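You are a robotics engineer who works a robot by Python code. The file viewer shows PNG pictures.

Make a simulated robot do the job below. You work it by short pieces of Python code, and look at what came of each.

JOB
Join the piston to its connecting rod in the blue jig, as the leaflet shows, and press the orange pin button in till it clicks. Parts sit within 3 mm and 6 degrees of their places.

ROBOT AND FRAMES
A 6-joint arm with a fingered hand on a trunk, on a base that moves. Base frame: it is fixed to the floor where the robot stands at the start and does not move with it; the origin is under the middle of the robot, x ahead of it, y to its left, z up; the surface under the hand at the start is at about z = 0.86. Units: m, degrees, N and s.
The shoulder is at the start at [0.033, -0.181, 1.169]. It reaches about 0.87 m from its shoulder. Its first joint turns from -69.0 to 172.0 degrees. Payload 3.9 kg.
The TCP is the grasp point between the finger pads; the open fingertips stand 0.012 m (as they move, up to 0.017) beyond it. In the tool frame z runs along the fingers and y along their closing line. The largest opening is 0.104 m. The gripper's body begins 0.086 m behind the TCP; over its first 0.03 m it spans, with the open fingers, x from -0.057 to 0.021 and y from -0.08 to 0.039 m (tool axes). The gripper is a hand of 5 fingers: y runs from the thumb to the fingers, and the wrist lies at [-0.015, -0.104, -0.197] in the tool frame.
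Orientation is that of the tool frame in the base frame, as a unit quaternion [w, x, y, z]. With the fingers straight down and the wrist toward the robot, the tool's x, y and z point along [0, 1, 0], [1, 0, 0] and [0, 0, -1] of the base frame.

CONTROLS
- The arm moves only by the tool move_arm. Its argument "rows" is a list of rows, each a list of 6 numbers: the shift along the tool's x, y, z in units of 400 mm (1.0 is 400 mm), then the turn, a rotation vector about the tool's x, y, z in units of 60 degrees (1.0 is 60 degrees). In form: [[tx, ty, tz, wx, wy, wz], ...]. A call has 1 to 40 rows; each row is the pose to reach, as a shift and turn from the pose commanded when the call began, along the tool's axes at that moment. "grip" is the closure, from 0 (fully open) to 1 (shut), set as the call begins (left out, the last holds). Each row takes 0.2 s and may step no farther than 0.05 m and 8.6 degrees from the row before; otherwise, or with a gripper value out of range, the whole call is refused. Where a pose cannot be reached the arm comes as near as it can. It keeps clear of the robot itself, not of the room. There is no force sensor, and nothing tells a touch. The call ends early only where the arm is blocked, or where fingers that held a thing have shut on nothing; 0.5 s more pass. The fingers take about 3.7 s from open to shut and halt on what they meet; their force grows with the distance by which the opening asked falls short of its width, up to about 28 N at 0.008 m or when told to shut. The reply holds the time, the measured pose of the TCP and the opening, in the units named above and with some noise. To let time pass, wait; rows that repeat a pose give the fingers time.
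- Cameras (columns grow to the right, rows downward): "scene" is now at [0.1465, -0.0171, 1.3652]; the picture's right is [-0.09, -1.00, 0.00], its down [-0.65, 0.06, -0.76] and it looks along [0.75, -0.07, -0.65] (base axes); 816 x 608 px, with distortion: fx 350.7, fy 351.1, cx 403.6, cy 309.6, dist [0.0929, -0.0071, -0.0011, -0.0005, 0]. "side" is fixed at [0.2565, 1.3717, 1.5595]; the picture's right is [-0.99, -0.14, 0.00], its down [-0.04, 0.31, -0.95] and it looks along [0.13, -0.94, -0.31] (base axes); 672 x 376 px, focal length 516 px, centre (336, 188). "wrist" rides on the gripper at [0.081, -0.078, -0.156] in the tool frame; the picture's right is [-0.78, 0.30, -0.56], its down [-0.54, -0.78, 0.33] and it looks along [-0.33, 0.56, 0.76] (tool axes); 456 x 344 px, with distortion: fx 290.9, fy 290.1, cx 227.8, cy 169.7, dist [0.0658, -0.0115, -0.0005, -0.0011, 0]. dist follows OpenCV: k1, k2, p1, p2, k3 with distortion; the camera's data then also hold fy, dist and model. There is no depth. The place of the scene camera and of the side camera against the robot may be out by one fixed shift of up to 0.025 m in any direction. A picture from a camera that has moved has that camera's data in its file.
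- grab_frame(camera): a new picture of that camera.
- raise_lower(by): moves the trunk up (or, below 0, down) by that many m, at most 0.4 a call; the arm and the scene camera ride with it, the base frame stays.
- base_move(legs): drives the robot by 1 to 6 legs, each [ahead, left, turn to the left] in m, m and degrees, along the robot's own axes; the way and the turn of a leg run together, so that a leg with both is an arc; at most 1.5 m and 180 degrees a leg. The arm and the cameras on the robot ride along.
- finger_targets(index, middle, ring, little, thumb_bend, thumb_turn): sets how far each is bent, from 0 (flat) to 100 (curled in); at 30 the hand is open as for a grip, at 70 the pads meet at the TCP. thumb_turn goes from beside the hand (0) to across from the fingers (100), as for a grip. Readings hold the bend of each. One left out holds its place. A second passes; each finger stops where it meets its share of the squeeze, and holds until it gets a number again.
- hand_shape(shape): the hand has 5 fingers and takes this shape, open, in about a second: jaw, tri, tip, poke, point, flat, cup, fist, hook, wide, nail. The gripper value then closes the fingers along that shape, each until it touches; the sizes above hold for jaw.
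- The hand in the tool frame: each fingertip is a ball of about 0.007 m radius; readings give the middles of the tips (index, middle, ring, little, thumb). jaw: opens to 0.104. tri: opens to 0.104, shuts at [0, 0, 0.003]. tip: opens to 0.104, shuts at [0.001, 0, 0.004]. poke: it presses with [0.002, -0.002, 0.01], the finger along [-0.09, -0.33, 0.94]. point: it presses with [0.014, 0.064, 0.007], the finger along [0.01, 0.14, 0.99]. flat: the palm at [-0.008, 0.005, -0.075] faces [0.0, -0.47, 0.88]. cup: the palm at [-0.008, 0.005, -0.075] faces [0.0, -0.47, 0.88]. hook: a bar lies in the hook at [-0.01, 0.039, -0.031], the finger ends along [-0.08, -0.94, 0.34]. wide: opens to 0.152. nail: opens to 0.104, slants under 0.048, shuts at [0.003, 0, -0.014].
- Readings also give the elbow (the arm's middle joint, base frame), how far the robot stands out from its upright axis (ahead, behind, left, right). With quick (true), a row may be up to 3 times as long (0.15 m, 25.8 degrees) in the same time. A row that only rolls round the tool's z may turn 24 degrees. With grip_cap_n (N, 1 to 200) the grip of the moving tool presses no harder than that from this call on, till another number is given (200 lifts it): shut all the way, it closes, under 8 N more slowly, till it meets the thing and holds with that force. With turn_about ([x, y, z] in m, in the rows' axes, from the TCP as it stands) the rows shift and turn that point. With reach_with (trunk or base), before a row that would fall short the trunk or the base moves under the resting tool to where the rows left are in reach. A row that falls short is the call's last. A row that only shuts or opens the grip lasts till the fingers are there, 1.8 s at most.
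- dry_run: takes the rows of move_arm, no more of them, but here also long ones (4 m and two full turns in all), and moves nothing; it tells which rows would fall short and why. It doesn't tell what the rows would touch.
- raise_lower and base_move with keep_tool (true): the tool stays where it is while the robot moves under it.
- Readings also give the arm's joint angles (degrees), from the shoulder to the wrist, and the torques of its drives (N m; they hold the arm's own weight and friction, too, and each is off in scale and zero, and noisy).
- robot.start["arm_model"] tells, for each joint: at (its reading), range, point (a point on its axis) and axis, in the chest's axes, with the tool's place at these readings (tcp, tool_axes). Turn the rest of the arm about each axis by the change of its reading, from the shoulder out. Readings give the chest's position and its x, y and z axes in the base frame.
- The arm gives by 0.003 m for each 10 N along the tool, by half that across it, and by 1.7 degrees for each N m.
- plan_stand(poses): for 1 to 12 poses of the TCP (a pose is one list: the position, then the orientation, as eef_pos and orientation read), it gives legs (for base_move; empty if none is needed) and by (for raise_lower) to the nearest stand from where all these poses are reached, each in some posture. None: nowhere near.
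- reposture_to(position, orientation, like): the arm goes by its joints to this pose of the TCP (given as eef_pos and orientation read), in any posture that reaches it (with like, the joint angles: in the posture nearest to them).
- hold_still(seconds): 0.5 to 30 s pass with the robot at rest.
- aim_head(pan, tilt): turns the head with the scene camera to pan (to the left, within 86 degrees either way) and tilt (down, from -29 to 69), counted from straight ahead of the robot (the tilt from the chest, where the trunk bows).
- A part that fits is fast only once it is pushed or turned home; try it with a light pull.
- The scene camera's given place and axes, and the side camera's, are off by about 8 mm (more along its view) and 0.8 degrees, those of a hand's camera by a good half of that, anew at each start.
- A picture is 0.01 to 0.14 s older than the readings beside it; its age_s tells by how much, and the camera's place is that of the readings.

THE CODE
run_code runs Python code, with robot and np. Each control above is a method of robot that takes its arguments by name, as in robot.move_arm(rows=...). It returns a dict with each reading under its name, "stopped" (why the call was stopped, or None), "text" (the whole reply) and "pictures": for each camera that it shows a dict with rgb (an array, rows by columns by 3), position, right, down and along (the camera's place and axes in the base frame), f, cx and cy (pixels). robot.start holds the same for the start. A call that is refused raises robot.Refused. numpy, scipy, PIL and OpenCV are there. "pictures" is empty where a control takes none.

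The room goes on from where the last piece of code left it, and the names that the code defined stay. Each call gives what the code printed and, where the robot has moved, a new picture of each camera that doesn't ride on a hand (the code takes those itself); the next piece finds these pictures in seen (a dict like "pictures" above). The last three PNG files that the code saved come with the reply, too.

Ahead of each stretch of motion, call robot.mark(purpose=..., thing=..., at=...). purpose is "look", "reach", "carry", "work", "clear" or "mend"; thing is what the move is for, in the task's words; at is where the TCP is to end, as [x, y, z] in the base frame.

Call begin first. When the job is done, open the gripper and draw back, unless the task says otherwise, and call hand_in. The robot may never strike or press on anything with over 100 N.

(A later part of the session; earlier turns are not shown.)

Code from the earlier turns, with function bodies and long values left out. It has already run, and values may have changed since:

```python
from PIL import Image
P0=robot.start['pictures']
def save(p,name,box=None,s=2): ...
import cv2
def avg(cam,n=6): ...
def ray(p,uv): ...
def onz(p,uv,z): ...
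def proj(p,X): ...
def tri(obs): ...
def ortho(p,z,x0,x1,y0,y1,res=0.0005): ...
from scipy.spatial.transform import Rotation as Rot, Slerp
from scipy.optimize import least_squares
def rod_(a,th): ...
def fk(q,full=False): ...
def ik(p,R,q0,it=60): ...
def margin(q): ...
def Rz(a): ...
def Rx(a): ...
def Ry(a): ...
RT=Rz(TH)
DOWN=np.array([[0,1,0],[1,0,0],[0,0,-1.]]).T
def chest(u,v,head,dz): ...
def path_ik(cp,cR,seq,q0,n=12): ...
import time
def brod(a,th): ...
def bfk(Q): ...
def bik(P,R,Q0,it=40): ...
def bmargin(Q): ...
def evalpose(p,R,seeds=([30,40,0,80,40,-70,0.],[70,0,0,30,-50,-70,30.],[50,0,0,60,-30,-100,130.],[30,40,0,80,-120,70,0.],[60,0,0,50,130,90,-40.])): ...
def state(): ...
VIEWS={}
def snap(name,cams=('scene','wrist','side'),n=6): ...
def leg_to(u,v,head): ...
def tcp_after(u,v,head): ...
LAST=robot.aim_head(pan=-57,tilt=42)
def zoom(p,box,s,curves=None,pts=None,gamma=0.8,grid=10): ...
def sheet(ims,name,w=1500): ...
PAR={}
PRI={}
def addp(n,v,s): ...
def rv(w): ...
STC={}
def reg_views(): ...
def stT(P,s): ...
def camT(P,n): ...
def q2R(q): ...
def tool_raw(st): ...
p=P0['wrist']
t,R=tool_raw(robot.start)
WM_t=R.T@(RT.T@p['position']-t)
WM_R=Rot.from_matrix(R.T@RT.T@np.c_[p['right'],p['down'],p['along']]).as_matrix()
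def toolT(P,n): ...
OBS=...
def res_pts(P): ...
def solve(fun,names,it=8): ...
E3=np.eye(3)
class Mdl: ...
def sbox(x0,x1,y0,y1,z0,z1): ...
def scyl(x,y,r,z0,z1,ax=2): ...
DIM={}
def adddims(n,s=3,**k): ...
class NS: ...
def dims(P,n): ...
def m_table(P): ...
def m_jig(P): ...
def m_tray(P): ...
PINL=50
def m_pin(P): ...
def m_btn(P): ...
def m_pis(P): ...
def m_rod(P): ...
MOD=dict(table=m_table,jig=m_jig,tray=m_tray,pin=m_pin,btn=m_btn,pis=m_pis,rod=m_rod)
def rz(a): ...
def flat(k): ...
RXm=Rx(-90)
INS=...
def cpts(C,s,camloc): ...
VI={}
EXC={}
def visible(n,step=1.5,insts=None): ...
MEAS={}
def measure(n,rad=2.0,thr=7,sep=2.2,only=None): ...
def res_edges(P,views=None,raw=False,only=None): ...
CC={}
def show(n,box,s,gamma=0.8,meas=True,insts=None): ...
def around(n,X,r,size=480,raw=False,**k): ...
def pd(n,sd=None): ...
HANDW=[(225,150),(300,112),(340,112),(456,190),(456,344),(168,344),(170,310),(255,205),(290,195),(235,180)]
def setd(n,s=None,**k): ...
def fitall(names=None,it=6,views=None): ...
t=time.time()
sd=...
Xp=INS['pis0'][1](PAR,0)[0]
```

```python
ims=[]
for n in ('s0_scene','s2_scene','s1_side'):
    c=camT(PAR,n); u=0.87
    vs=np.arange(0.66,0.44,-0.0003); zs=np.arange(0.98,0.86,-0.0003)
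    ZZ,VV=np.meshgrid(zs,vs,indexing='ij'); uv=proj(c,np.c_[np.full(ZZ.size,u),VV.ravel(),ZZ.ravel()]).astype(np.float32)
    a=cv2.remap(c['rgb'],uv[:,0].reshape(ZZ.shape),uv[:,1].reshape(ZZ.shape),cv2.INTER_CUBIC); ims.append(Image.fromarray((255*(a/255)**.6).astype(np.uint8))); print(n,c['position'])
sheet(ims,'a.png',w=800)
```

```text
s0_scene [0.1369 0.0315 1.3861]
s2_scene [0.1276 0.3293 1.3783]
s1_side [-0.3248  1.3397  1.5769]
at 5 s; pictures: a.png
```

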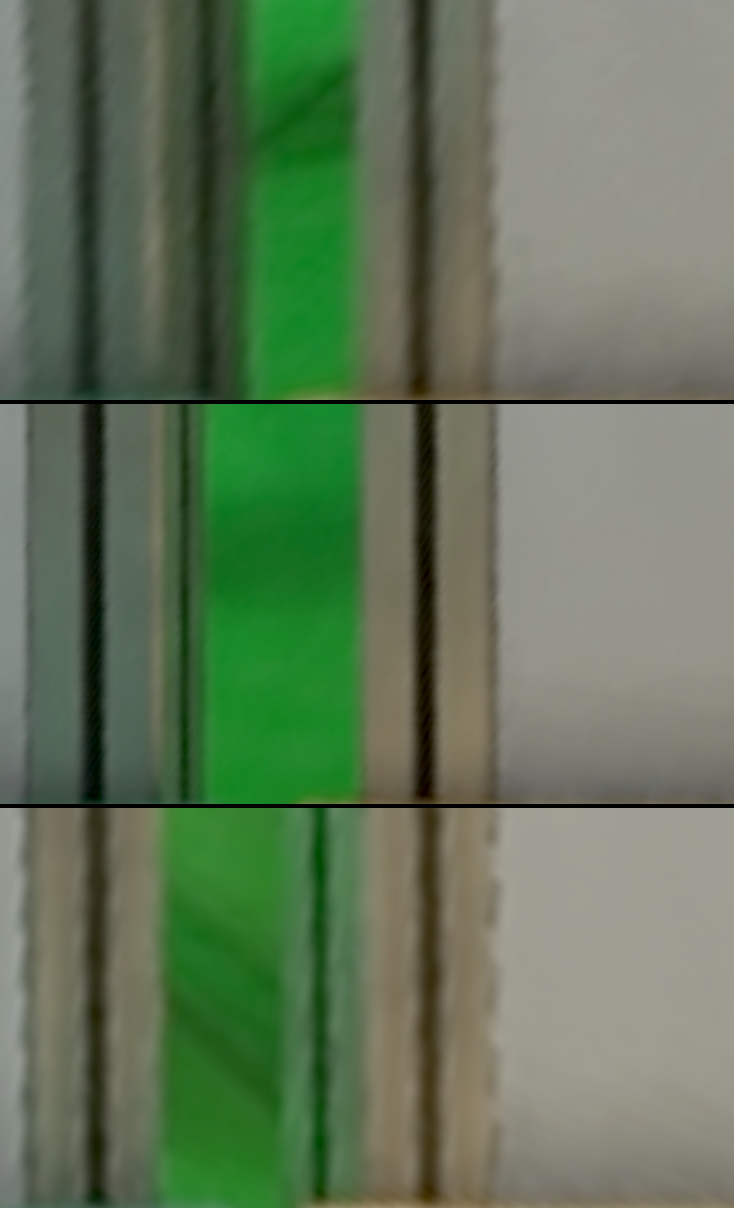

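```python
from scipy.interpolate import PchipInterpolator, CubicSpline
CMD=list(tool_raw(LAST))
def plan(wps,vmax=0.04,wmax=7.0,start=None,nmin=2):
    p0,R0=start or CMD
    Ps=np.array([p0]+[np.array(w[0],float) for w in wps]); Rs=[R0]+[w[1] for w in wps]
    Rm=Rs[len(Rs)//2] if len(Rs)>2 else R0
    W=np.array([Rot.from_matrix(R@Rm.T).as_rotvec() for R in Rs])
    d=np.maximum(np.linalg.norm(np.diff(Ps,axis=0),axis=1)/vmax,np.degrees(np.linalg.norm(np.diff(W,axis=0),axis=1))/wmax)+1e-6
    s=np.r_[0,np.cumsum(d)]; f=PchipInterpolator(s,np.c_[Ps,W])
    ss=np.linspace(0,s[-1],400); Y=f(ss)
    dd=np.maximum(np.linalg.norm(np.diff(Y[:,:3],axis=0),axis=1)/vmax,np.degrees(np.linalg.norm(np.diff(Y[:,3:],axis=0),axis=1))/wmax)+1e-12; L=np.r_[0,np.cumsum(dd)]
    n=nmin
    while True:
        k=np.arange(n); v=np.minimum(1,np.minimum((k+1)/2.5,(n-k)/3.5))
        if v.sum()>=L[-1]: break
        n+=1
    Y=f(np.interp(np.cumsum(v)/v.sum()*L[-1],L,ss))
    return [(y[:3],Rot.from_rotvec(y[3:]).as_matrix()@Rm) for y in Y]
def rows_of(path):
    p0,R0=CMD
    return [[float(x) for x in np.r_[R0.T@(p-p0)/0.4,np.degrees(Rot.from_matrix(R0.T@R).as_rotvec())/60]] for p,R in path]
def check(path,cs=None,q=None,verbose=True):
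    cp,cR=cs or (np.array(LAST['chest position']),np.array(LAST['chest axes']).T); q=np.array(LAST['joint angles'] if q is None else q,float); out=[]
    for p,R in path:
        q,e=ik(cR.T@(RT@p-cp),cR.T@RT@R,q); el=RT.T@(cp+cR@fk(q,True)[2][2]); out.append(np.r_[q,margin(q),e*1e3,el[2]*100])
    out=np.array(out)
    if verbose: print(len(path),'rows; min margin',out[:,7].min().round(1),'max err',out[:,8].max().round(2),'elbow z min',out[:,9].min().round(1),'max step',abs(np.diff(out[:,:7],axis=0)).max().round(1) if len(out)>1 else 0,'end',out[-1,:7].round(0))
    return out
def brief(r):
    t,R=tool_raw(r); print('t',r['time_s'],'stopped',r['stopped'],'tcp',t,'err mm',((t-CMD[0])*1e3).round(1),'deg',np.degrees(Rot.from_matrix(R@CMD[1].T).as_rotvec()).round(2),'gap',r['finger_gap'],'bend',r['bend'],'\n q',r['joint angles'],'tq',r['joint torques'])
def run(path,**k):
    global LAST
    LAST=robot.move_arm(rows=rows_of(path),**k)
    CMD[:]=[np.array(path[-1][0]),path[-1][1]]; brief(LAST)
    if LAST['stopped']: print(LAST['text']); CMD[:]=tool_raw(LAST)
def mark(purpose,thing,p): robot.mark(purpose=purpose,thing=thing,at=[float(x) for x in RT@np.array(p)])
Rg=Rz(15)@Rx(-45)@DOWN
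pg=np.array([0.797,0.243,0.862+0.022])+Rz(15)@[0,0.007,0]
pre=pg-Rg[:,2]*0.06
print(CMD[0],pre)
for wps in ([(pre,Rg)],[([0.68,0.24,1.1],Rz(25)@Rx(-25)@Ry(-10)@DOWN),(pre,Rg)]):
    path=plan(wps); o=check(path); print(o.round(0))
print(robot.dry_run(rows=rows_of(path))['text'])
```

```text
[0.5879 0.0778 1.2845] [0.7842 0.2907 0.9264]
14 rows; min margin 5.5 max err 28.72 elbow z min 95.5 max step 23.3 end [ 47.  18.   0.  68. -31. -78.  -5.]
[[  49.  106.    0.   90.  104.  -97.   -0.   18.    0.  125.]
 [  60.   89.    0.   96.   86. -109.    4.    6.    1.  119.]
 [  49.   94.    0.  101.   88.  -99.    8.   16.   18.  121.]
 [  44.   91.    0.  106.   82.  -97.   13.   18.   29.  119.]
 [  36.   91.    0.  109.   75.  -92.   16.   23.   22.  119.]
 [  33.   83.    0.  110.   62.  -94.   16.   21.    2.  115.]
 [  41.   62.    0.  108.   39. -107.    5.    8.    0.  106.]
 [  43.   49.    0.  104.   21. -108.   -3.    7.    0.  102.]
 [  44.   40.    0.   99.    7. -104.   -8.   11.    0.   99.]
 [  44.   32.    0.   93.   -5.  -98.  -11.   17.    0.   97.]
 [  45.   26.    0.   85.  -16.  -91.  -11.   24.    0.   96.]
 [  45.   22.    0.   77.  -23.  -84.   -9.   31.    0.   95.]
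 [  46.   19.    0.   71.  -29.  -80.   -7.   35.    0.   95.]
 [  47.   18.    0.   68.  -31.  -78.   -5.   37.    0.   96.]]
14 rows; min margin -3.6 max err 62.9 elbow z min 113.8 max step 21.1 end [-56. 151.   0.  86.  61. -46.  80.]
[[  52.  103.    0.   92.  102.  -99.    1.   16.    0.  124.]
 [  57.   95.    0.  100.   93. -102.    8.   13.   18.  121.]
 [  54.   92.    0.  110.   88.  -99.   15.   16.   49.  120.]
 [  48.   89.    0.  115.   82.  -96.   20.   19.   53.  119.]
 [  39.   89.    0.  121.   74.  -90.   25.   23.   63.  118.]
 [  31.   87.    0.  123.   63.  -86.   28.   21.   52.  117.]
 [  24.   83.    0.  122.   49.  -84.   28.   22.    7.  114.]
 [   2.  103.    0.  120.   48.  -66.   46.   24.    0.  124.]
 [ -13.  117.    0.  116.   45.  -56.   61.   28.    0.  130.]
 [ -26.  128.    0.  110.   45.  -51.   73.   19.    0.  133.]
 [ -37.  138.    0.  103.   48.  -49.   80.    9.    0.  133.]
 [ -47.  145.    0.   95.   53.  -47.   82.    2.    0.  131.]
 [ -53.  149.    0.   90.   58.  -47.   81.   -2.    0.  130.]
 [ -56.  151.    0.   86.   61.  -46.   80.   -4.    0.  128.]]
would fall short: row 2, 3, 4, 5, 6, 7, 8, 9, 10, 11, 12, 13, 14 (row 2: the arm can't take that pose from this posture; short by 0.017 m and 2.0 degrees; another posture of the arm reaches the last pose; with reach_with the robot looks for a place from which the rows are in reach)
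fingertips at the last pose, as now bent (base frame): [[0.891, -0.073, 0.92], [0.89, -0.085, 0.932], [0.888, -0.094, 0.947], [0.887, -0.091, 0.971], [0.775, -0.056, 0.925]]
at 5 s; pictures: scene, side
```

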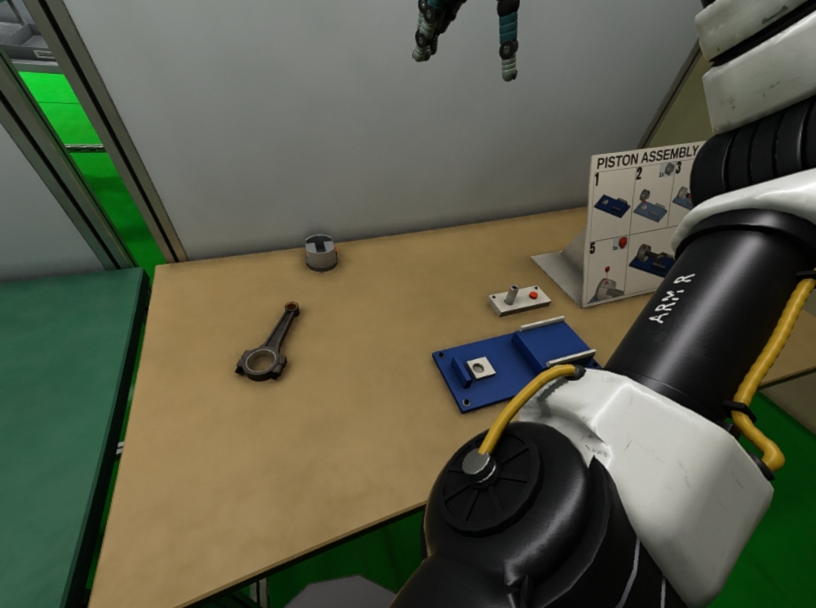

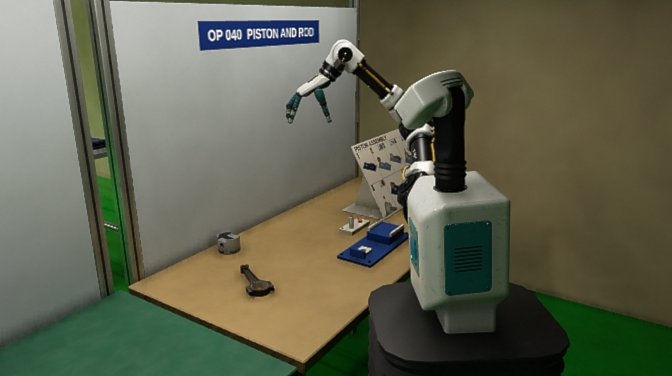

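```python
def cur_chest(dz=0): return np.array(LAST['chest position'])+[0,0,dz],np.array(LAST['chest axes']).T
def detJ(q):
    pp,RR,pts,axs=fk(q,True); return np.linalg.det(np.r_[np.cross(axs,pp-pts).T,axs.T])
def fkT(q,cs):
    cp,cR=cs; p,R,pts,_=fk(q,True); return RT.T@(cp+cR@p),RT.T@cR@R,(cp+pts@cR.T)@RT
def ikT(p,R,q,cs):
    cp,cR=cs; return ik(cR.T@(RT@np.array(p)-cp),cR.T@RT@R,q)
for dz in (0,0.04,0.08,0.12):
    cs=cur_chest(dz)
    for p in (pre,pg):
        q,e=ikT(p,Rg,[47,18,0,68,-31,-78,-5],cs); print(dz,q.round(0),round(e,4),'elbow',fkT(q,cs)[2][2],'wrist',fkT(q,cs)[2][4],detJ(q).round(4))
cs=cur_chest(0.08); q0=np.array(LAST['joint angles']); q1,_=ikT(pre,Rg,[47,18,0,68,-31,-78,-5],cs)
for s in np.linspace(0,1,13):
    q=q0+(q1-q0)*s; p,R,pts=fkT(q,cs); print(q.round(0),detJ(q).round(4),p,R[:,2])
```

```text
0 [ 47.  18.   0.  68. -31. -78.  -5.] 0.0 elbow [0.3826 0.2957 0.9555] wrist [0.6499 0.3882 1.0765] -0.0373
0 [ 42.  23.   0.  65. -27. -71.  -2.] 0.0 elbow [0.3786 0.2623 0.9449] wrist [0.6609 0.3472 1.0341] -0.0343
0.04 [ 44.  17.   0.  65. -32. -73.  -1.] 0.0 elbow [0.3729 0.292  0.9838] wrist [0.6499 0.3882 1.0765] -0.0367
0.04 [ 41.  22.   0.  61. -29. -66.   2.] 0.0 elbow [0.3707 0.2624 0.9765] wrist [0.6609 0.3472 1.0341] -0.0331
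0.08 [ 42.  17.   0.  60. -34. -68.   3.] 0.0 elbow [0.365  0.2905 1.0153] wrist [0.6499 0.3882 1.0765] -0.0354
0.08 [ 40.  21.   0.  54. -32. -61.   7.] 0.0 elbow [0.3654 0.2652 1.0116] wrist [0.6609 0.3472 1.0341] -0.0309
0.12 [ 41.  16.   0.  54. -37. -63.   8.] 0.0 elbow [0.3596 0.2914 1.0504] wrist [0.6499 0.3882 1.0765] -0.0332
0.12 [ 40.  20.   0.  46. -36. -54.  13.] 0.0 elbow [0.3638 0.2709 1.0508] wrist [0.6609 0.3472 1.0341] -0.0269
[ 46. 111.   0.  88. 110. -94.  -2.] 0.0105 [0.5845 0.0823 1.3674] [ 0.0017 -0.0031 -1.    ]
[ 46. 103.   0.  86.  98. -92.  -1.] 0.0072 [0.6346 0.0688 1.3359] [ 0.0444 -0.0059 -0.999 ]
[ 45.  95.   0.  83.  86. -90.  -1.] 0.0037 [0.6799 0.0593 1.2991] [ 0.0763 -0.0218 -0.9968]
[ 45.  87.   0.  81.  74. -88.  -1.] 0.0 [0.7194 0.0544 1.2579] [ 0.0973 -0.0511 -0.9939]
[ 45.  79.   0.  79.  62. -86.  -0.] -0.0038 [0.7523 0.0547 1.2135] [ 0.1079 -0.0935 -0.9897]
[ 44.  72.   0.  76.  50. -84.   0.] -0.008 [0.7783 0.0609 1.1673] [ 0.1095 -0.1481 -0.9829]
[ 44.  64.   0.  74.  38. -81.   1.] -0.0124 [0.7972 0.0734 1.1211] [ 0.1046 -0.2135 -0.9713]
[ 44.  56.   0.  72.  26. -79.   1.] -0.0169 [0.8093 0.0924 1.0764] [ 0.0967 -0.2878 -0.9528]
[ 43.  48.   0.  70.  14. -77.   2.] -0.0215 [0.815  0.1182 1.0351] [ 0.0905 -0.3687 -0.9251]
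[ 43.  40.   0.  67.   2. -75.   2.] -0.0258 [0.8148 0.1509 0.9984] [ 0.0912 -0.4529 -0.8868]
[ 43.  33.   0.  65. -10. -73.   3.] -0.0296 [0.8093 0.1906 0.9676] [ 0.104  -0.5367 -0.8373]
[ 43.  25.   0.  63. -22. -71.   3.] -0.0329 [0.799  0.2372 0.9434] [ 0.1335 -0.6152 -0.7769]
[ 42.  17.   0.  60. -34. -68.   3.] -0.0354 [0.7842 0.2908 0.9264] [ 0.183  -0.683  -0.7071]
at 5 s; pictures: none, as the robot has not moved
```

```python
cs=cur_chest(0.07)
for back,up,du in ((0.12,0,0),(0.12,0.01,-0.03),(0.10,0.02,-0.05),(0.10,0.03,-0.07)):
    pi_=pg-Rg[:,2]*back+[du,0,up]
    q1,_=ikT(pi_,Rg,[47,18,0,68,-31,-78,-5],cs); um=0; zm=9
    for s in np.linspace(0,1,25):
        q=q0+(q1-q0)*s; p,R,pts=fkT(q,cs); um=max(um,max((p+R@h)[0] for h in ([0.013,.068,.01],[-.05,.068,0],[-.03,.074,-.045]))); zm=min(zm,pts[2][2])
    print(pi_,q1.round(0),'max u',round(um,3),'elbow',round(zm,3))
Rpis0=INS['pis0'][1](PAR,0)[1]; Rpl=rz(-0.2)@Rpis0.T@Rg; print(Rpl)
def stand_table(poses,stands,seeds=([30,40,0,80,40,-70,0.],)):
    CS=[chest(*s) for s in stands]; out=[]
    for p,R in poses:
        P=np.array([cR.T@(RT@np.array(p)-cp) for cp,cR in CS]); RR=np.array([cR.T@RT@R for cp,cR in CS]); best=np.full(len(CS),-99.); bq=np.zeros((len(CS),7))
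        for s in seeds:
            Q,e=bik(P,RR,np.tile(s,(len(CS),1))); m=np.where(e<1e-3,bmargin(Q),-99); k=m>best+0.5; best[k]=m[k]; bq[k]=Q[k]
        pp,_,pts,axs=bfk(bq); det=np.linalg.det(np.concatenate([np.cross(axs,pp[:,None]-pts),axs],2))
        ez=np.array([(cp+cR@e)[2] for (cp,cR),e in zip(CS,pts[:,2])]); out.append((best,det,ez,bq))
    return out
stands=[(u,v,h,0.07) for u in (-0.005,-0.08,-0.15) for v in (0.15,0.26,0.37) for h in (-50,-40,-30,-20,-10)]
o=stand_table([([0.41,0.046,0.915],Rpl),([0.41,0.046,0.99],Rpl),([0.41,0.0,0.97],Rpl)],stands)
for i,s in enumerate(stands): print(s,[(int(a[0][i]),int(a[1][i]*1e3),int(a[2][i]*100)) for a in o],o[0][3][i].round(0))
```

```text
[0.7732 0.3317 0.9689] [ 47.  13.   0.  64. -37. -76.  -1.] max u 0.885 elbow 1.019
[0.7432 0.3317 0.9789] [ 43.  12.   0.  74. -37. -81.  -3.] max u 0.871 elbow 1.001
[0.7269 0.3181 0.9747] [ 39.  13.   0.  80. -36. -83.  -4.] max u 0.862 elbow 0.987
[0.7069 0.3181 0.9847] [ 37.  12.   0.  86. -37. -86.  -6.] max u 0.852 elbow 0.98
[[-0.2203  0.9491  0.2252]
 [ 0.7079 -0.0033  0.7063]
 [ 0.6711  0.315  -0.6711]]
(-0.005, 0.15, -50, 0.07) [(-5, -20, 94), (-12, -15, 97), (3, -18, 93)] [  5. -29.   0. 120.  34. -88. -16.]
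(-0.005, 0.15, -40, 0.07) [(7, -17, 91), (3, -13, 92), (12, -14, 90)] [  1. -15.   0. 127.  40. -79.  -5.]
(-0.005, 0.15, -30, 0.07) [(11, -14, 90), (3, -10, 90), (6, -9, 92)] [ -6.   1.   0. 132.  44. -65.   7.]
(-0.005, 0.15, -20, 0.07) [(7, -9, 93), (-1, -5, 94), (4, -3, 103)] [-17.  19.   0. 136.  42. -46.  23.]
(-0.005, 0.15, -10, 0.07) [(7, -4, 100), (-99, 0, 90), (-99, 0, 90)] [-33.  37.   0. 136.  20. -23.  55.]
(-0.005, 0.26, -50, 0.07) [(22, -24, 91), (21, -19, 92), (27, -22, 92)] [ 12.  -1.   0. 115.  57. -79.  -4.]
(-0.005, 0.26, -40, 0.07) [(22, -17, 92), (14, -13, 93), (20, -14, 96)] [  4.  17.   0. 121.  64. -64.   5.]
(-0.005, 0.26, -30, 0.07) [(17, -9, 98), (9, -4, 103), (15, -1, 111)] [-10.  39.   0. 127.  68. -39.  15.]
(-0.005, 0.26, -20, 0.07) [(18, -1, 109), (-99, 0, 90), (-99, 0, 90)] [-34.  62.   0. 126.  30.  -3.  61.]
(-0.005, 0.26, -10, 0.07) [(-99, 0, 90), (-99, 0, 90), (-99, 0, 90)] [0. 0. 0. 0. 0. 0. 0.]
(-0.005, 0.37, -50, 0.07) [(42, -27, 94), (33, -23, 95), (40, -26, 97)] [ 20.  19.   0. 102.  77. -72.  -7.]
(-0.005, 0.37, -40, 0.07) [(35, -17, 98), (27, -12, 101), (37, -14, 103)] [  7.  39.   0. 108.  90. -54.  -4.]
(-0.005, 0.37, -30, 0.07) [(32, -4, 111), (-99, 0, 90), (-10, -3, 123)] [-13.  70.   0. 111. 125. -24. -21.]
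(-0.005, 0.37, -20, 0.07) [(-99, 0, 90), (-99, 0, 90), (-99, 0, 90)] [0. 0. 0. 0. 0. 0. 0.]
(-0.005, 0.37, -10, 0.07) [(-99, 0, 90), (-99, 0, 90), (-99, 0, 90)] [0. 0. 0. 0. 0. 0. 0.]
(-0.08, 0.15, -50, 0.07) [(-4, -28, 95), (-9, -24, 97), (2, -27, 95)] [ 16. -27.   0. 104.  33. -80. -15.]
(-0.08, 0.15, -40, 0.07) [(7, -25, 92), (4, -21, 94), (16, -23, 92)] [ 13. -15.   0. 112.  38. -75.  -5.]
(-0.08, 0.15, -30, 0.07) [(21, -20, 90), (16, -17, 91), (19, -17, 91)] [  7.  -1.   0. 119.  43. -66.   6.]
(-0.08, 0.15, -20, 0.07) [(19, -14, 91), (10, -11, 92), (14, -9, 96)] [ -2.  16.   0. 125.  44. -52.  20.]
(-0.08, 0.15, -10, 0.07) [(16, -7, 97), (8, -3, 102), (-99, 0, 90)] [-16.  35.   0. 128.  35. -31.  44.]
(-0.08, 0.26, -50, 0.07) [(16, -32, 93), (15, -28, 94), (24, -31, 94)] [ 23.  -6.   0.  99.  52. -78.  -8.]
(-0.08, 0.26, -40, 0.07) [(31, -26, 92), (28, -22, 93), (34, -24, 94)] [ 17.   8.   0. 107.  59. -68.   0.]
(-0.08, 0.26, -30, 0.07) [(29, -17, 94), (21, -14, 96), (27, -13, 99)] [  7.  26.   0. 114.  66. -53.  10.]
(-0.08, 0.26, -20, 0.07) [(24, -6, 102), (17, -2, 110), (-99, 0, 90)] [-10.  49.   0. 119.  69. -27.  23.]
(-0.08, 0.26, -10, 0.07) [(-99, 0, 90), (-99, 0, 90), (-99, 0, 90)] [0. 0. 0. 0. 0. 0. 0.]
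(-0.08, 0.37, -50, 0.07) [(33, -34, 96), (34, -32, 97), (36, -34, 98)] [ 32.  10.   0.  86.  70. -75. -12.]
(-0.08, 0.37, -40, 0.07) [(49, -27, 96), (41, -24, 97), (48, -26, 99)] [ 22.  26.   0.  95.  80. -64.  -7.]
(-0.08, 0.37, -30, 0.07) [(42, -15, 101), (34, -10, 105), (45, -12, 106)] [  8.  46.   0. 101.  94. -46.  -4.]
(-0.08, 0.37, -20, 0.07) [(11, -4, 115), (-99, 0, 90), (-99, 0, 90)] [-14.  77.   0.  99. 153. -22. -40.]
(-0.08, 0.37, -10, 0.07) [(-99, 0, 90), (-99, 0, 90), (-99, 0, 90)] [0. 0. 0. 0. 0. 0. 0.]
(-0.15, 0.15, -50, 0.07) [(-2, -34, 97), (-6, -32, 99), (2, -34, 97)] [ 28. -26.   0.  87.  34. -72. -14.]
(-0.15, 0.15, -40, 0.07) [(8, -32, 94), (5, -29, 96), (15, -31, 95)] [ 24. -15.   0.  97.  39. -69.  -6.]
(-0.15, 0.15, -30, 0.07) [(20, -27, 92), (19, -25, 93), (30, -25, 93)] [ 19.  -2.   0. 105.  43. -64.   4.]
(-0.15, 0.15, -20, 0.07) [(32, -21, 92), (24, -18, 93), (27, -16, 94)] [ 11.  13.   0. 112.  46. -54.  16.]
(-0.15, 0.15, -10, 0.07) [(26, -12, 95), (18, -9, 98), (23, -6, 103)] [ -2.  31.   0. 117.  44. -38.  33.]
(-0.15, 0.26, -50, 0.07) [(14, -36, 97), (12, -35, 98), (19, -36, 98)] [ 35.  -9.   0.  81.  51. -72. -13.]
(-0.15, 0.26, -40, 0.07) [(26, -33, 94), (26, -31, 95), (33, -32, 96)] [ 29.   4.   0.  91.  57. -68.  -5.]
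(-0.15, 0.26, -30, 0.07) [(41, -26, 94), (36, -23, 95), (42, -23, 97)] [ 20.  19.   0. 100.  63. -58.   4.]
(-0.15, 0.26, -20, 0.07) [(37, -15, 97), (29, -12, 100), (35, -10, 103)] [  7.  38.   0. 107.  71. -41.  13.]
(-0.15, 0.26, -10, 0.07) [(32, -2, 108), (-99, 0, 90), (-99, 0, 90)] [-15.  63.   0. 111.  72. -11.  31.]
(-0.15, 0.37, -50, 0.07) [(27, -34, 100), (27, -36, 101), (32, -33, 103)] [ 45.   5.   0.  65.  66. -72. -20.]
(-0.15, 0.37, -40, 0.07) [(40, -32, 98), (42, -32, 99), (43, -31, 101)] [ 36.  18.   0.  77.  74. -67. -13.]
(-0.15, 0.37, -30, 0.07) [(57, -24, 99), (49, -22, 100), (54, -23, 102)] [ 24.  34.   0.  86.  85. -57.  -8.]
(-0.15, 0.37, -20, 0.07) [(51, -12, 105), (43, -7, 110), (44, -10, 110)] [  7.  55.   0.  92. 105. -38.  -9.]
(-0.15, 0.37, -10, 0.07) [(-18, -5, 119), (-99, 0, 90), (-99, 0, 90)] [-20.  84.   0.  83. 182. -28. -61.]
at 5 s; pictures: none, as the robot has not moved
```

```python
cs=cur_chest(0.07)
pm=np.array([0.70,0.22,1.09]); Rmid=Rz(22)@Rx(-25)@DOWN
q1,e=ikT(pm,Rmid,[40,45,0,95,10,-92,0],cs); um=0
for s in np.linspace(0,1,25):
    q=q0+(q1-q0)*s; p,R,pts=fkT(q,cs); um=max(um,max((p+R@h)[0] for h in ([0.013,.068,.01],[-.05,.068,0],[-.03,.074,-.045])))
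print(q1.round(0),e,detJ(q1),um)
assert um<0.82 and e<1e-3 and margin(q1)>8
mark('reach','piston',pg)
LAST=robot.raise_lower(by=0.07); CMD[:]=tool_raw(LAST); brief(LAST); print(LAST['chest position'],LAST['chest axes'])
def quat(R): x,y,z,w=Rot.from_matrix(RT@R).as_quat(); return [float(w),float(x),float(y),float(z)]
LAST=robot.reposture_to(position=(RT@pm).tolist(),orientation=quat(Rmid),like=q1.tolist()); CMD[:]=[pm,Rmid]; brief(LAST); print(LAST['text'])
V=snap('s3'); reg_views(); save(V['wrist'],'a.png',s=2.5)
```

```text
[  33.   51.    0.  108.   23. -101.    7.] 1.3230434935732702e-06 -0.011546789164745198 0.7884481516249088
t 6.8 stopped None tcp [0.5884 0.0764 1.3527] err mm [0. 0. 0.] deg [0. 0. 0.] gap 0.1039 bend [30.0, 30.0, 30.0, 30.0, 30.0, 97.0] 
 q [38.2, 112.8, 0.0, 87.1, 112.7, -90.5, -2.8] tq [2.61, 13.86, 0.21, -1.26, -0.53, 0.74, 0.04]
[0.1316, 0.3222, 1.2421] [[0.9783, 0.2043, -0.0335], [-0.2043, 0.9789, 0.0048], [0.0338, 0.0022, 0.9994]]
t 10.8 stopped None tcp [0.7006 0.2196 1.0889] err mm [ 0.6 -0.4 -1.1] deg [-0.01 -0.   -0.19] gap 0.1039 bend [30.0, 30.0, 30.0, 30.0, 30.0, 97.0] 
 q [34.2, 45.3, 0.0, 105.0, 16.9, -102.3, 2.6] tq [12.43, 9.64, 0.07, 4.75, -0.87, 0.49, 0.18]
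time_s: 10.8
eef_pos: [0.7281, -0.0945, 1.0889]
orientation: [0.149, 0.708, 0.672, -0.157]
finger_gap: 0.1039
shape: jaw
bend: [30.0, 30.0, 30.0, 30.0, 30.0, 97.0]
fingertips: [[0.0065, 0.0574, 0.0027], [-0.0107, 0.0594, 0.0041], [-0.0278, 0.0591, 0.0003], [-0.0425, 0.0574, -0.0192], [-0.0006, -0.0596, 0.0025]]
joint angles: [34.2, 45.3, 0.0, 105.0, 16.9, -102.3, 2.6]
joint torques: [12.43, 9.64, 0.07, 4.75, -0.87, 0.49, 0.18]
elbow: [0.3998, -0.0406, 1.0585]
trunk travel left (down, up): [-0.346, 0.111]
robot x, y, heading: [0.1498, 0.3351, 11.8]
stands out: [0.554, 0.319, 0.284, 0.588]
chest position: [0.1344, 0.3227, 1.2415]
chest axes: [[0.9783, 0.2042, -0.035], [-0.2042, 0.9789, 0.0037], [0.035, 0.0035, 0.9994]]
head pan, tilt: [-56.9, 42.1]
at 11 s; pictures: scene, side, a.png
```

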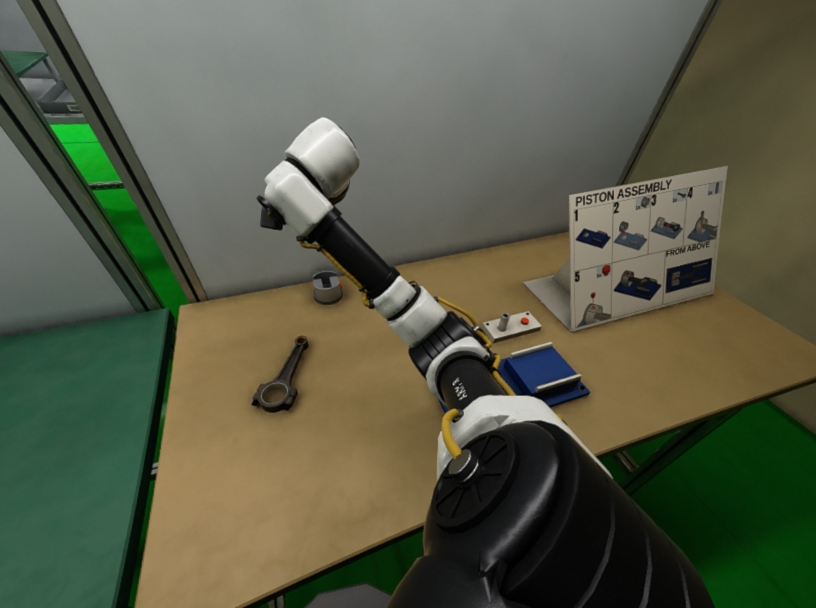

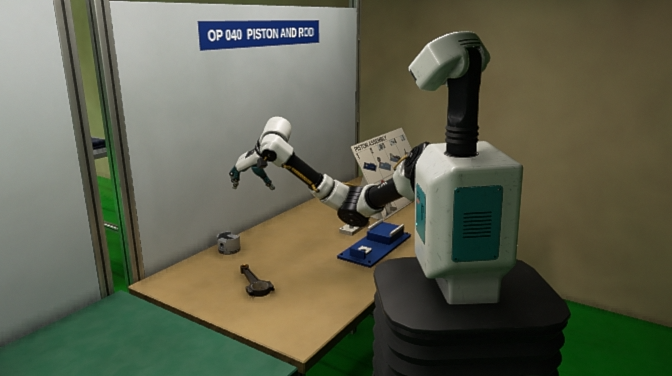

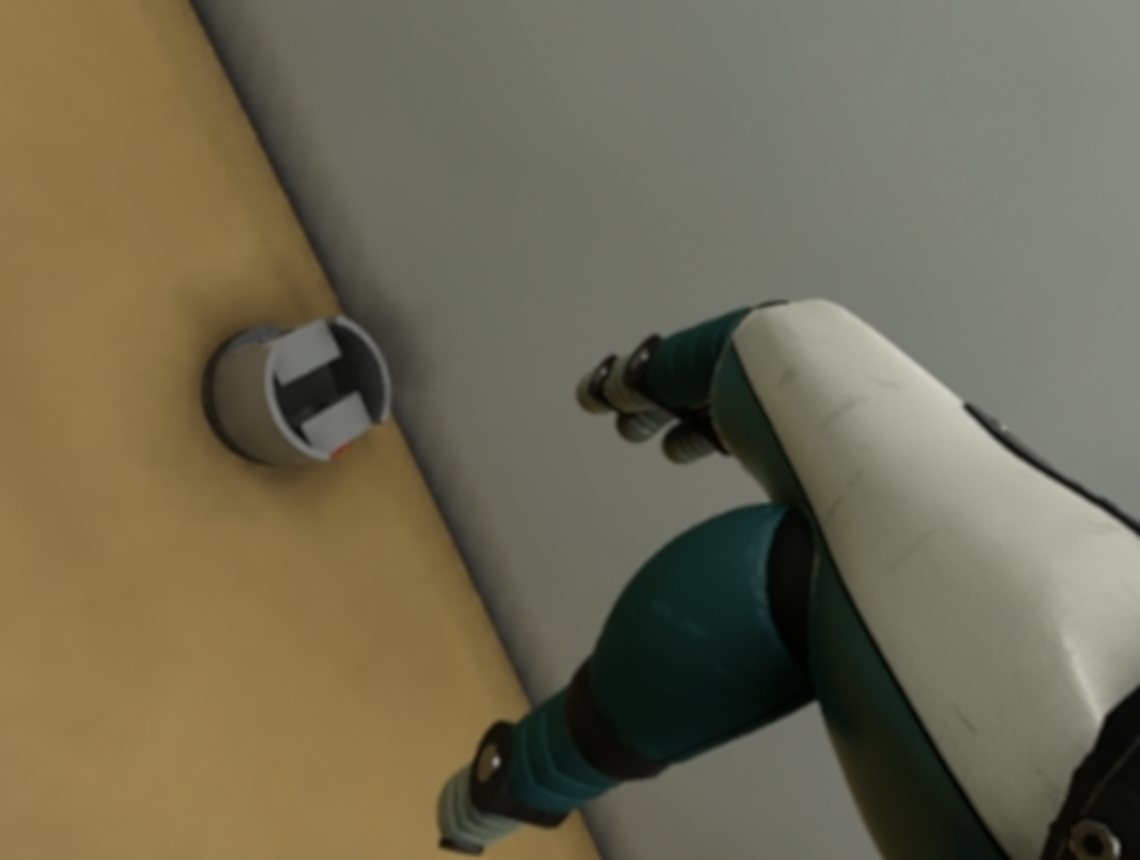

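```python
def reg_views():
    for n,p in VIEWS.items():
        key='v_'+n if p['cam']!='side' else None
        if key and key not in PAR: addp(key,np.zeros(6),[.0007]*3+[.12]*3)
        s=p['stand']
        if 'st%d'%s not in PAR:
            addp('st%d'%s,np.zeros(3),[.001,.001,.08]); STC[s]=RT.T@np.array(p['st']['chest position'])*[1,1,0]
VI['s3_wrist']=list(INS); EXC['s3_wrist']=[HANDW]
im0=around('s3_wrist',Xp,.06,size=600)
measure('s3_wrist',rad=3); e=res_edges(PAR,['s3_wrist'],raw=True,only=['pis0']); print(len(e),np.median(abs(e)))
path=plan([(pre-Rg[:,2]*0.04+[-0.008,-0.01,0.005],Rg),(pre,Rg)]); o=check(path)
d=robot.dry_run(rows=rows_of(path)); print(d['text'])
if np.median(abs(e))<2 and o[:,7].min()>5:
    run(path,grip=0.18); print(LAST['fingertips'],LAST['elbow'])
    V=snap('s4'); reg_views(); save(V['wrist'],'a.png',s=3)
im0.save('b.png')
```

```text
90 0.30149583273801084
8 rows; min margin 13.3 max err 0.01 elbow z min 101.6 max step 14.3 end [ 43.  16.   0.  56. -35. -67.   4.]
every row is in reach
fingertips at the last pose, as now bent (base frame): [[0.891, -0.073, 0.92], [0.89, -0.086, 0.931], [0.889, -0.095, 0.946], [0.887, -0.091, 0.97], [0.775, -0.056, 0.925]]
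t 12.9 stopped None tcp [0.7851 0.2908 0.9258] err mm [ 0.9  0.1 -0.6] deg [0.03 0.2  0.06] gap 0.0863 bend [37.0, 37.0, 37.0, 37.0, 36.0, 98.0] 
 q [42.5, 16.2, 0.0, 56.7, -35.2, -67.8, 3.4] tq [17.13, 5.74, 0.08, 7.95, -1.26, 0.44, 0.2]
[[0.0061, 0.0489, 0.0041], [-0.0111, 0.049, 0.0036], [-0.0268, 0.0488, 0.0003], [-0.0424, 0.0507, -0.0154], [-0.0001, -0.0499, 0.0029]] [0.4511, 0.1146, 1.0174]
at 13 s; pictures: scene, side, a.png, b.png
```

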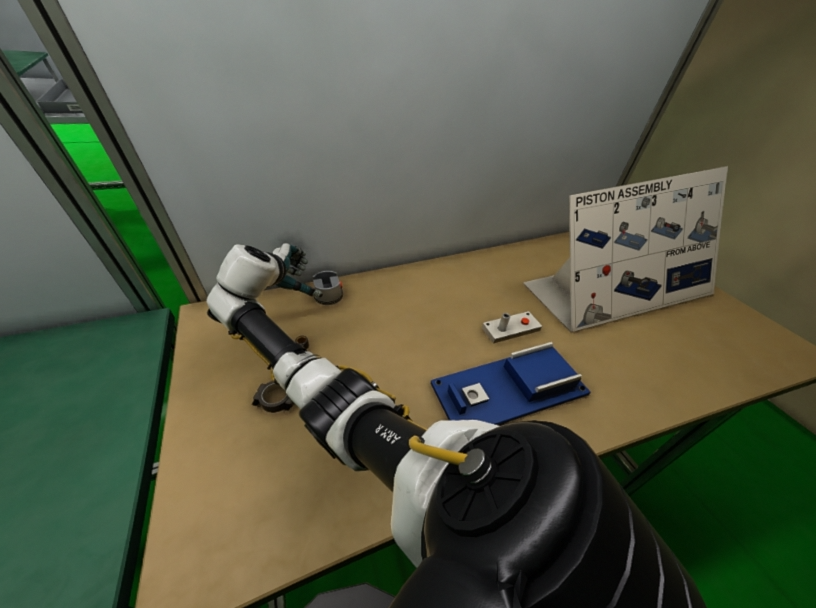

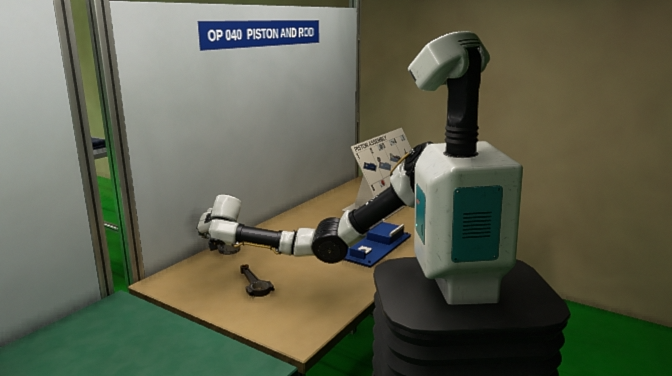

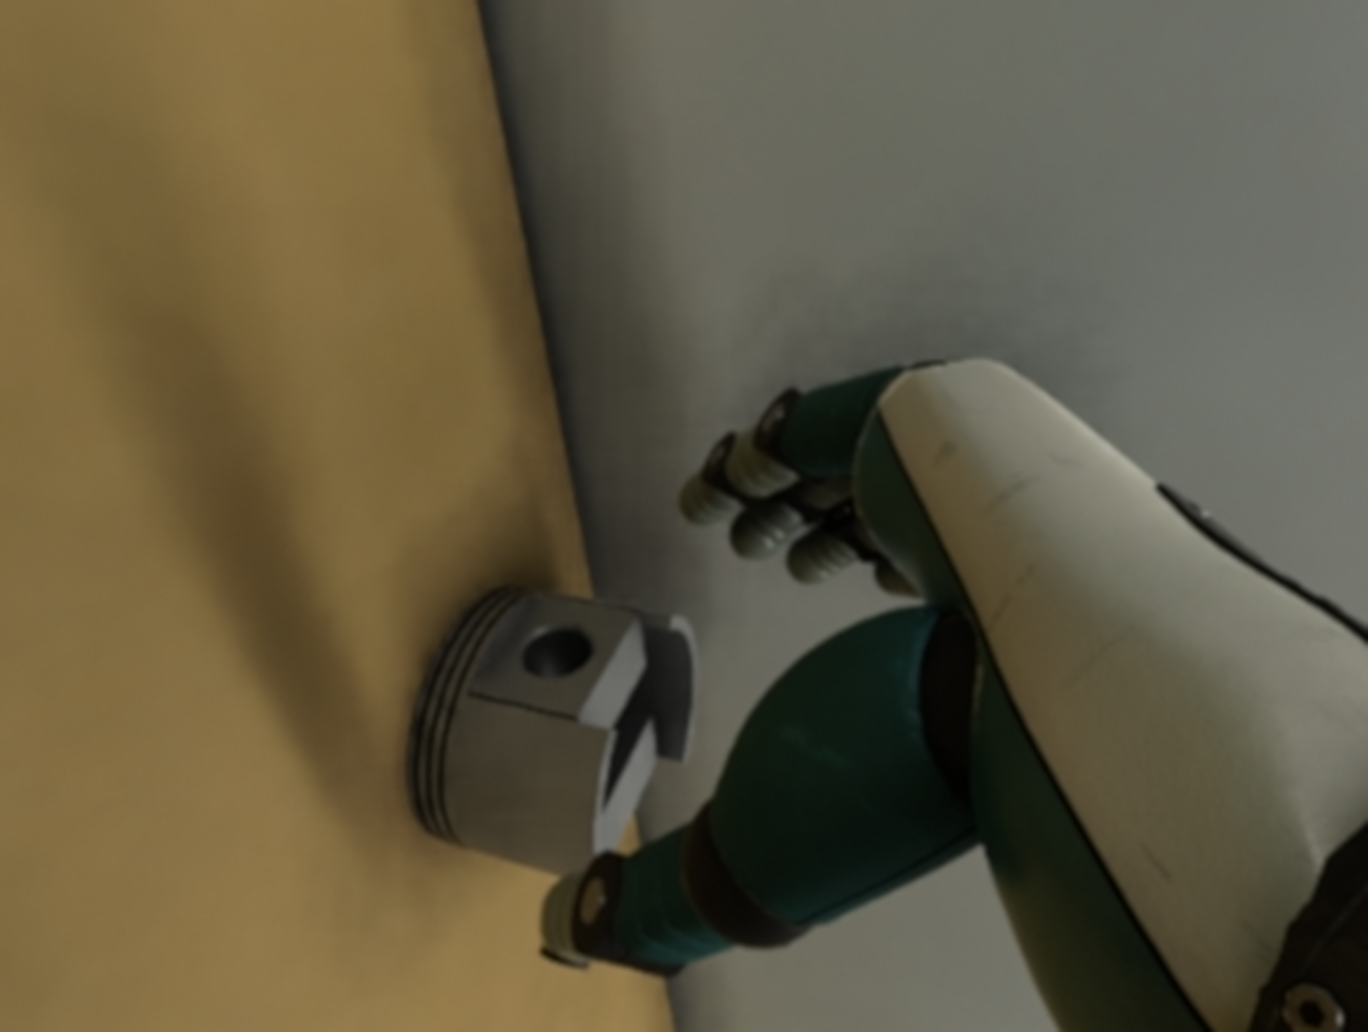

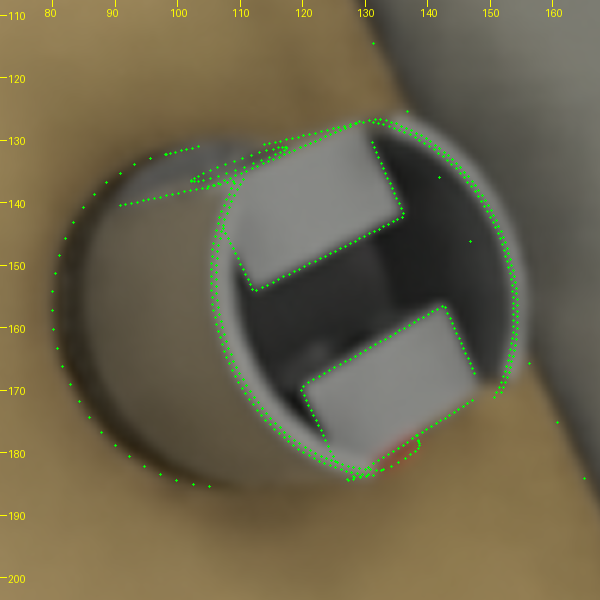

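```python
VI['s4_wrist']=['table','pis0']; EXC['s4_wrist']=[[(222,150),(300,112),(340,112),(456,190),(456,344),(176,344),(178,290),(200,281),(228,272),(245,225),(290,200),(235,185)]]
VI['s4_scene']=['table','jig','tray','pin0','btn0']; EXC['s4_scene']=[[(200,240),(350,240),(350,350),(410,400),(440,416),(600,418),(816,608),(380,608),(200,330)],[(520,280),(568,190),(735,160),(722,300),(570,336)]]
VI['s3_scene']=['table','jig','tray','pin0','btn0','rod0','pis0']; EXC['s3_scene']=[[(345,240),(400,260),(480,310),(505,360),(515,390),(560,398),(816,608),(420,608),(430,400),(355,300)],[(520,280),(568,190),(735,160),(722,300),(570,336)]]
setd('pis',s=1,R=35.0,Ri=32,ys=-22,f=30); setd('jig',bw=45,ri=39,bh=40,rh=48,s=1.5)
OBS['s4_wrist']=dict(F0=(234.6,166),F1=(251.5,177.5),F2=(270,185.8))
for rad in (2,1.5,1.0):
    for n in VI: measure(n,rad=rad,sep=1.8)
    sd=fitall(); e=res_edges(PAR,raw=True); print(len(e),np.median(abs(e)))
def report():
    for n in PAR:
        if n[:2] not in('X_','d_') and n in sd: print(n,PAR[n],sd[n])
    for n in DIM: pd(n)
report()
sheet([around('s4_wrist',Xp,.05,size=740,raw=True,gamma=.6),around('s4_wrist',Xp,.05,size=740,gamma=.6),around('s3_wrist',Xp,.05,size=740,raw=True,gamma=.45),around('s3_wrist',Xp,.05,size=740,gamma=.6)],'a.png')
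```

```text
5855 0.1202202096657036
5994 0.12038904674857243
5957 0.11986199606146528
c_scene [-0.0002  0.     -0.0109 -0.2849  0.3307 -0.1284] [0.0013 0.0043 0.0033 0.0637 0.1126 0.1029]
c_side [-0.0007 -0.0039  0.0071 -0.2536 -0.1322  0.0119] [0.0054 0.0054 0.0076 0.0604 0.161  0.0669]
c_wrist [ 0.0042 -0.0023 -0.0037 -0.2751 -0.6073 -0.0178] [0.0005 0.0006 0.0008 0.1223 0.0994 0.1127]
shift [ 0.0056 -0.0087  0.0152] [0.0045 0.0047 0.0058]
shift_r [-0.0019 -0.0036 -0.0009] [0.004  0.0041 0.005 ]
shift_d [ 0.0072 -0.0075  0.0082] [0.007  0.0073 0.0068]
v_s0_scene [-0.0001  0.0002  0.0002  0.074  -0.0944  0.1158] [0.0007 0.0005 0.0006 0.0517 0.0648 0.0624]
st0 [-0.  0.  0.] [0.    0.    0.001]
v_s1_scene [ 0.0002  0.0005  0.      0.0098  0.0265 -0.0303] [0.0006 0.0005 0.0006 0.0546 0.0692 0.0607]
v_s1_wrist [-0.0002 -0.0001  0.0007  0.0012  0.07    0.033 ] [0.0006 0.0006 0.0006 0.0974 0.0918 0.0968]
v_s2_scene [-0.0001  0.0001 -0.0004 -0.006   0.0126 -0.0085] [0.0005 0.0004 0.0004 0.0481 0.0499 0.0439]
st1 [ 0.     -0.0014 -0.0369] [0.0014 0.0013 0.0767]
v_s2_wrist [-0.      0.     -0.0005  0.0122 -0.0242  0.0088] [0.0006 0.0006 0.0006 0.0784 0.0724 0.0823]
zt [0.8619] [0.0008]
p_table [ 0.2567  0.5733 -0.3441] [0.0142 0.0023 0.1544]
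p_jig [ 0.4084  0.0458 -0.2143] [0.0013 0.0015 0.1506]
p_tray [ 0.5476 -0.1339 -0.2792] [0.0011 0.0012 0.172 ]
p_pis0 [ 0.7958  0.2422 -2.3825] [0.0016 0.0015 0.3217]
p_rod0 [   0.6493    0.3279 -119.2407] [0.0018 0.0016 0.1961]
p_pin0 [ 0.5431 -0.104   0.9183] [0.0012 0.0012 0.001 ]
p_btn0 [ 0.5427 -0.1638  0.8848] [0.0011 0.0012 0.0009]
v_s3_scene [ 0.     -0.0001  0.     -0.0119  0.0086 -0.0121] [0.0003 0.0003 0.0003 0.0401 0.0416 0.0406]
v_s3_wrist [-0.     -0.0001  0.      0.0123 -0.0227 -0.017 ] [0.0003 0.0003 0.0003 0.0464 0.0454 0.0473]
v_s4_scene [-0.0001 -0.0002  0.0001 -0.0208  0.0189 -0.0126] [0.0005 0.0005 0.0003 0.0504 0.0509 0.0526]
v_s4_wrist [ 0.0002  0.0005  0.     -0.0779 -0.0083  0.0282] [0.0005 0.0006 0.0006 0.1056 0.0935 0.093 ]
table {'w': 607.9}
jig {'hw': 61.0, 'y0': -223.8, 'y1': 59.3, 'h': 10.9, 'sx': 50.0, 'sy0': -212.0, 'sy1': 49.0, 'sh': 12.0, 'kw': 18.1, 'ky0': -24.5, 'ky1': 13.4, 'kh': 21.0, 'kr': 9.9, 'bw': 44.0, 'by0': -203.4, 'by1': -96.0, 'bh': 40.5, 'ry1': -106.7, 'ri': 39.4, 'rh': 51.3, 'pw': 25.8, 'py0': 28.8, 'py1': 39.6, 'ph': 36.8, 'sr': 6.0}
tray {'x0': -25.0, 'x1': 25.4, 'y0': -91.0, 'y1': 32.7, 'h': 15.2, 'sx': 20.5, 'sy0': -83.5, 'sy1': 24.5, 'sr': 4.0, 'sh': 16.0}
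pin {'r': 8.6, 'ri': 4.9}
btn {'r': 8.5, 'h': 6.5}
pis {'R': 35.7, 'Ri': 31.6, 'yc': 27.3, 'ys': -23.0, 'yb': -14.1, 'f': 29.8, 'g': 9.8, 'bw': 19.4, 'yr': 15.0, 'br': 8.7, 'bh': 4.7, 'hr': 8.6}
rod {'L': 131.1, 'rs': 12.8, 'rsi': 8.1, 'hs': 9.5, 'rb': 28.7, 'rbi': 20.9, 'hb': 9.7, 'w0': 8.3, 'w1': 11.7, 'hk': 6.4}
at 13 s; pictures: a.png
```

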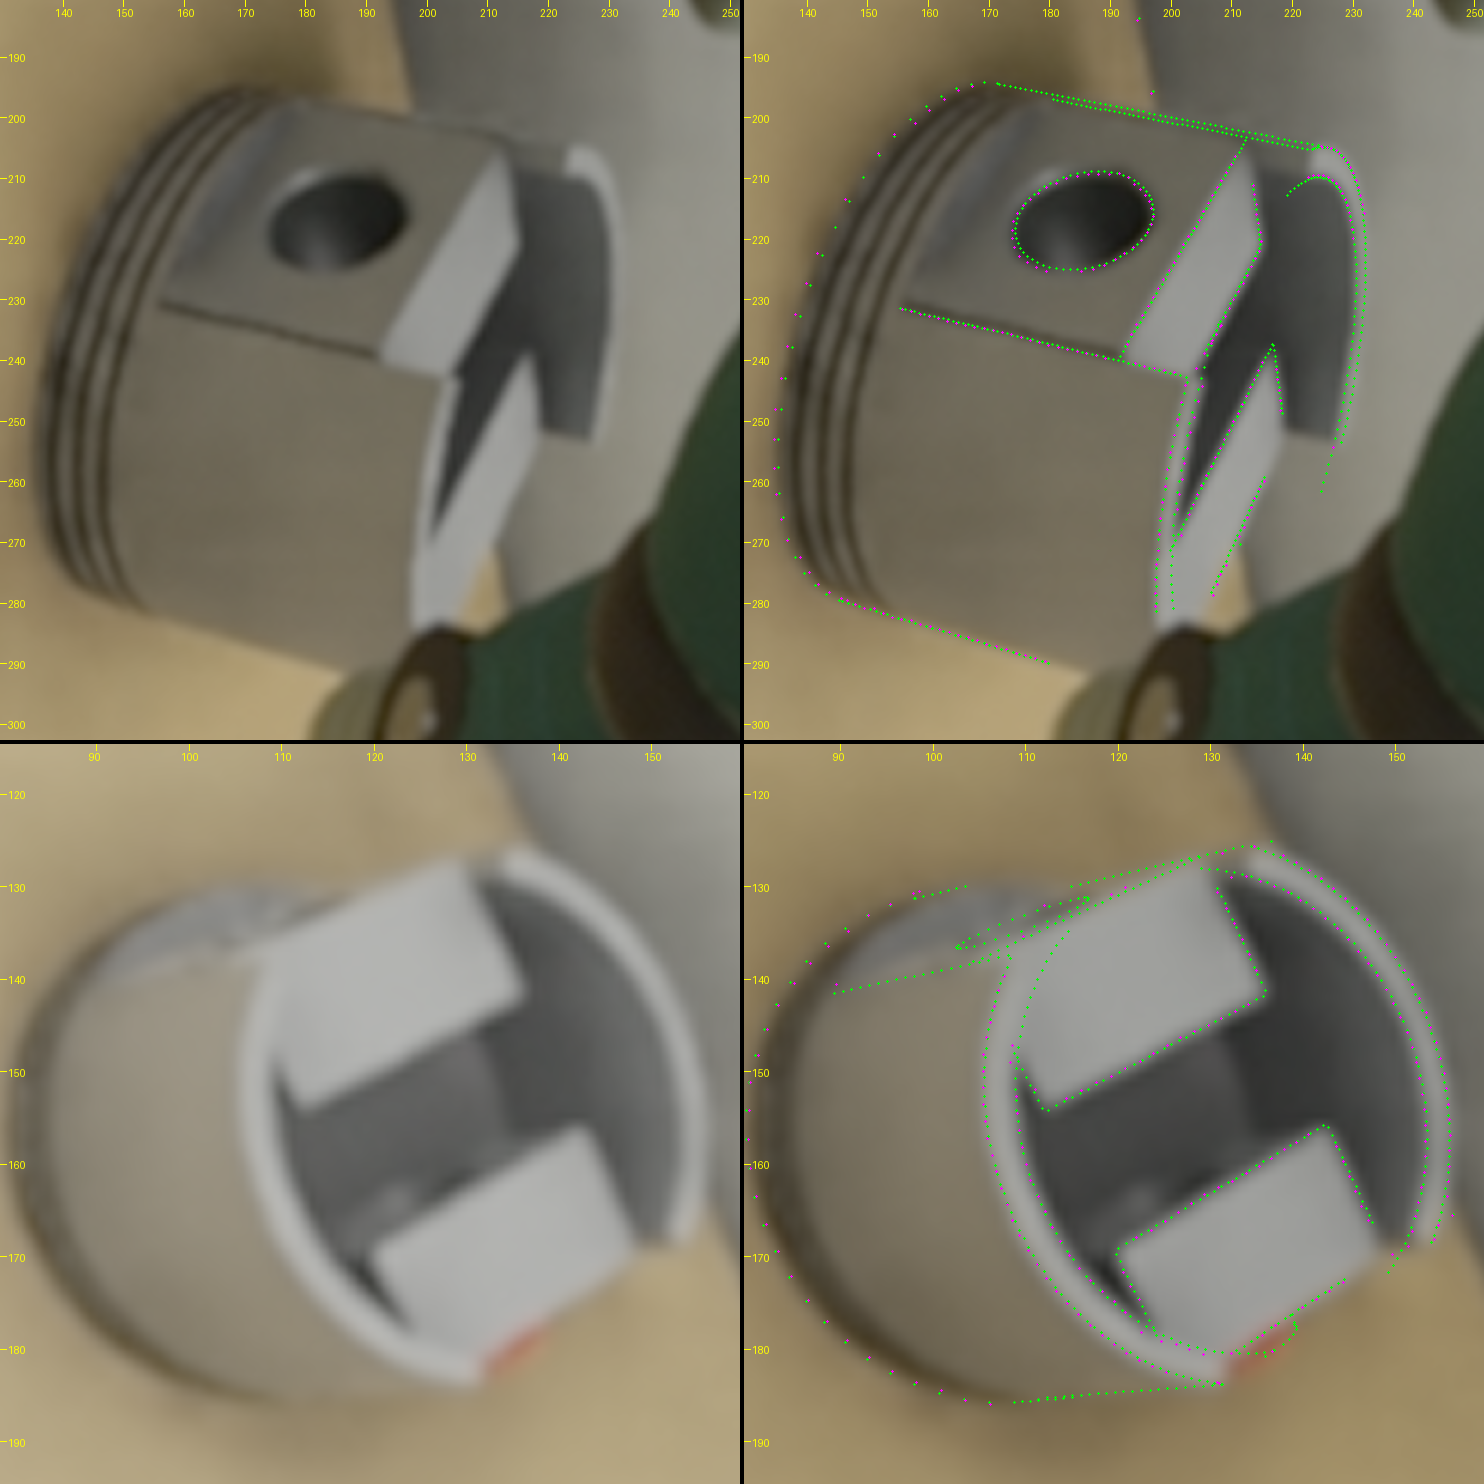

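```python
pg=np.array([0.7955,0.2435,0.8845])+Rz(15)@[0,0.007,0]
mark('reach','piston',pg)
path=plan([(pg,Rg)],vmax=0.02); check(path); run(path)
V=snap('s5',n=4); reg_views()
run([(pg,Rg)]*3,grip=1.0); print(LAST['fingertips'])
V=snap('s6'); reg_views()
for n in ('s5_wrist','s6_wrist'): VI[n]=['table','pis0']
sheet([around('s5_wrist',Xp,.06,size=740,gamma=.6),around('s6_wrist',Xp,.06,size=740,gamma=.6)],'a.png')
```

```text
6 rows; min margin 39.9 max err 0.0 elbow z min 101.5 max step 1.8 end [ 40.  20.   0.  51. -33. -60.   7.]
t 14.6 stopped None tcp [0.7947 0.2503 0.885 ] err mm [1.  0.1 0.5] deg [ 0.15  0.1  -0.06] gap 0.0863 bend [37.0, 37.0, 37.0, 37.0, 36.0, 98.0] 
 q [39.5, 19.9, 0.0, 52.2, -33.2, -60.9, 6.8] tq [15.89, 6.8, 0.39, 7.31, -1.3, 0.49, 0.24]
t 16.4 stopped None tcp [0.7945 0.2505 0.8855] err mm [0.8 0.2 1. ] deg [ 0.18  0.32 -0.22] gap 0.0601 bend [45.0, 45.0, 47.0, 51.0, 49.0, 99.0] 
 q [39.6, 19.9, 0.0, 52.1, -33.0, -61.0, 6.5] tq [16.48, 6.31, 0.63, 8.12, -1.17, 0.57, 0.28]
[[0.0065, 0.0398, 0.0039], [-0.0111, 0.0401, 0.0038], [-0.0283, 0.0382, -0.0002], [-0.0438, 0.0349, -0.0117], [0.0009, -0.0396, 0.0036]]
at 16 s; pictures: scene, side, a.png
```

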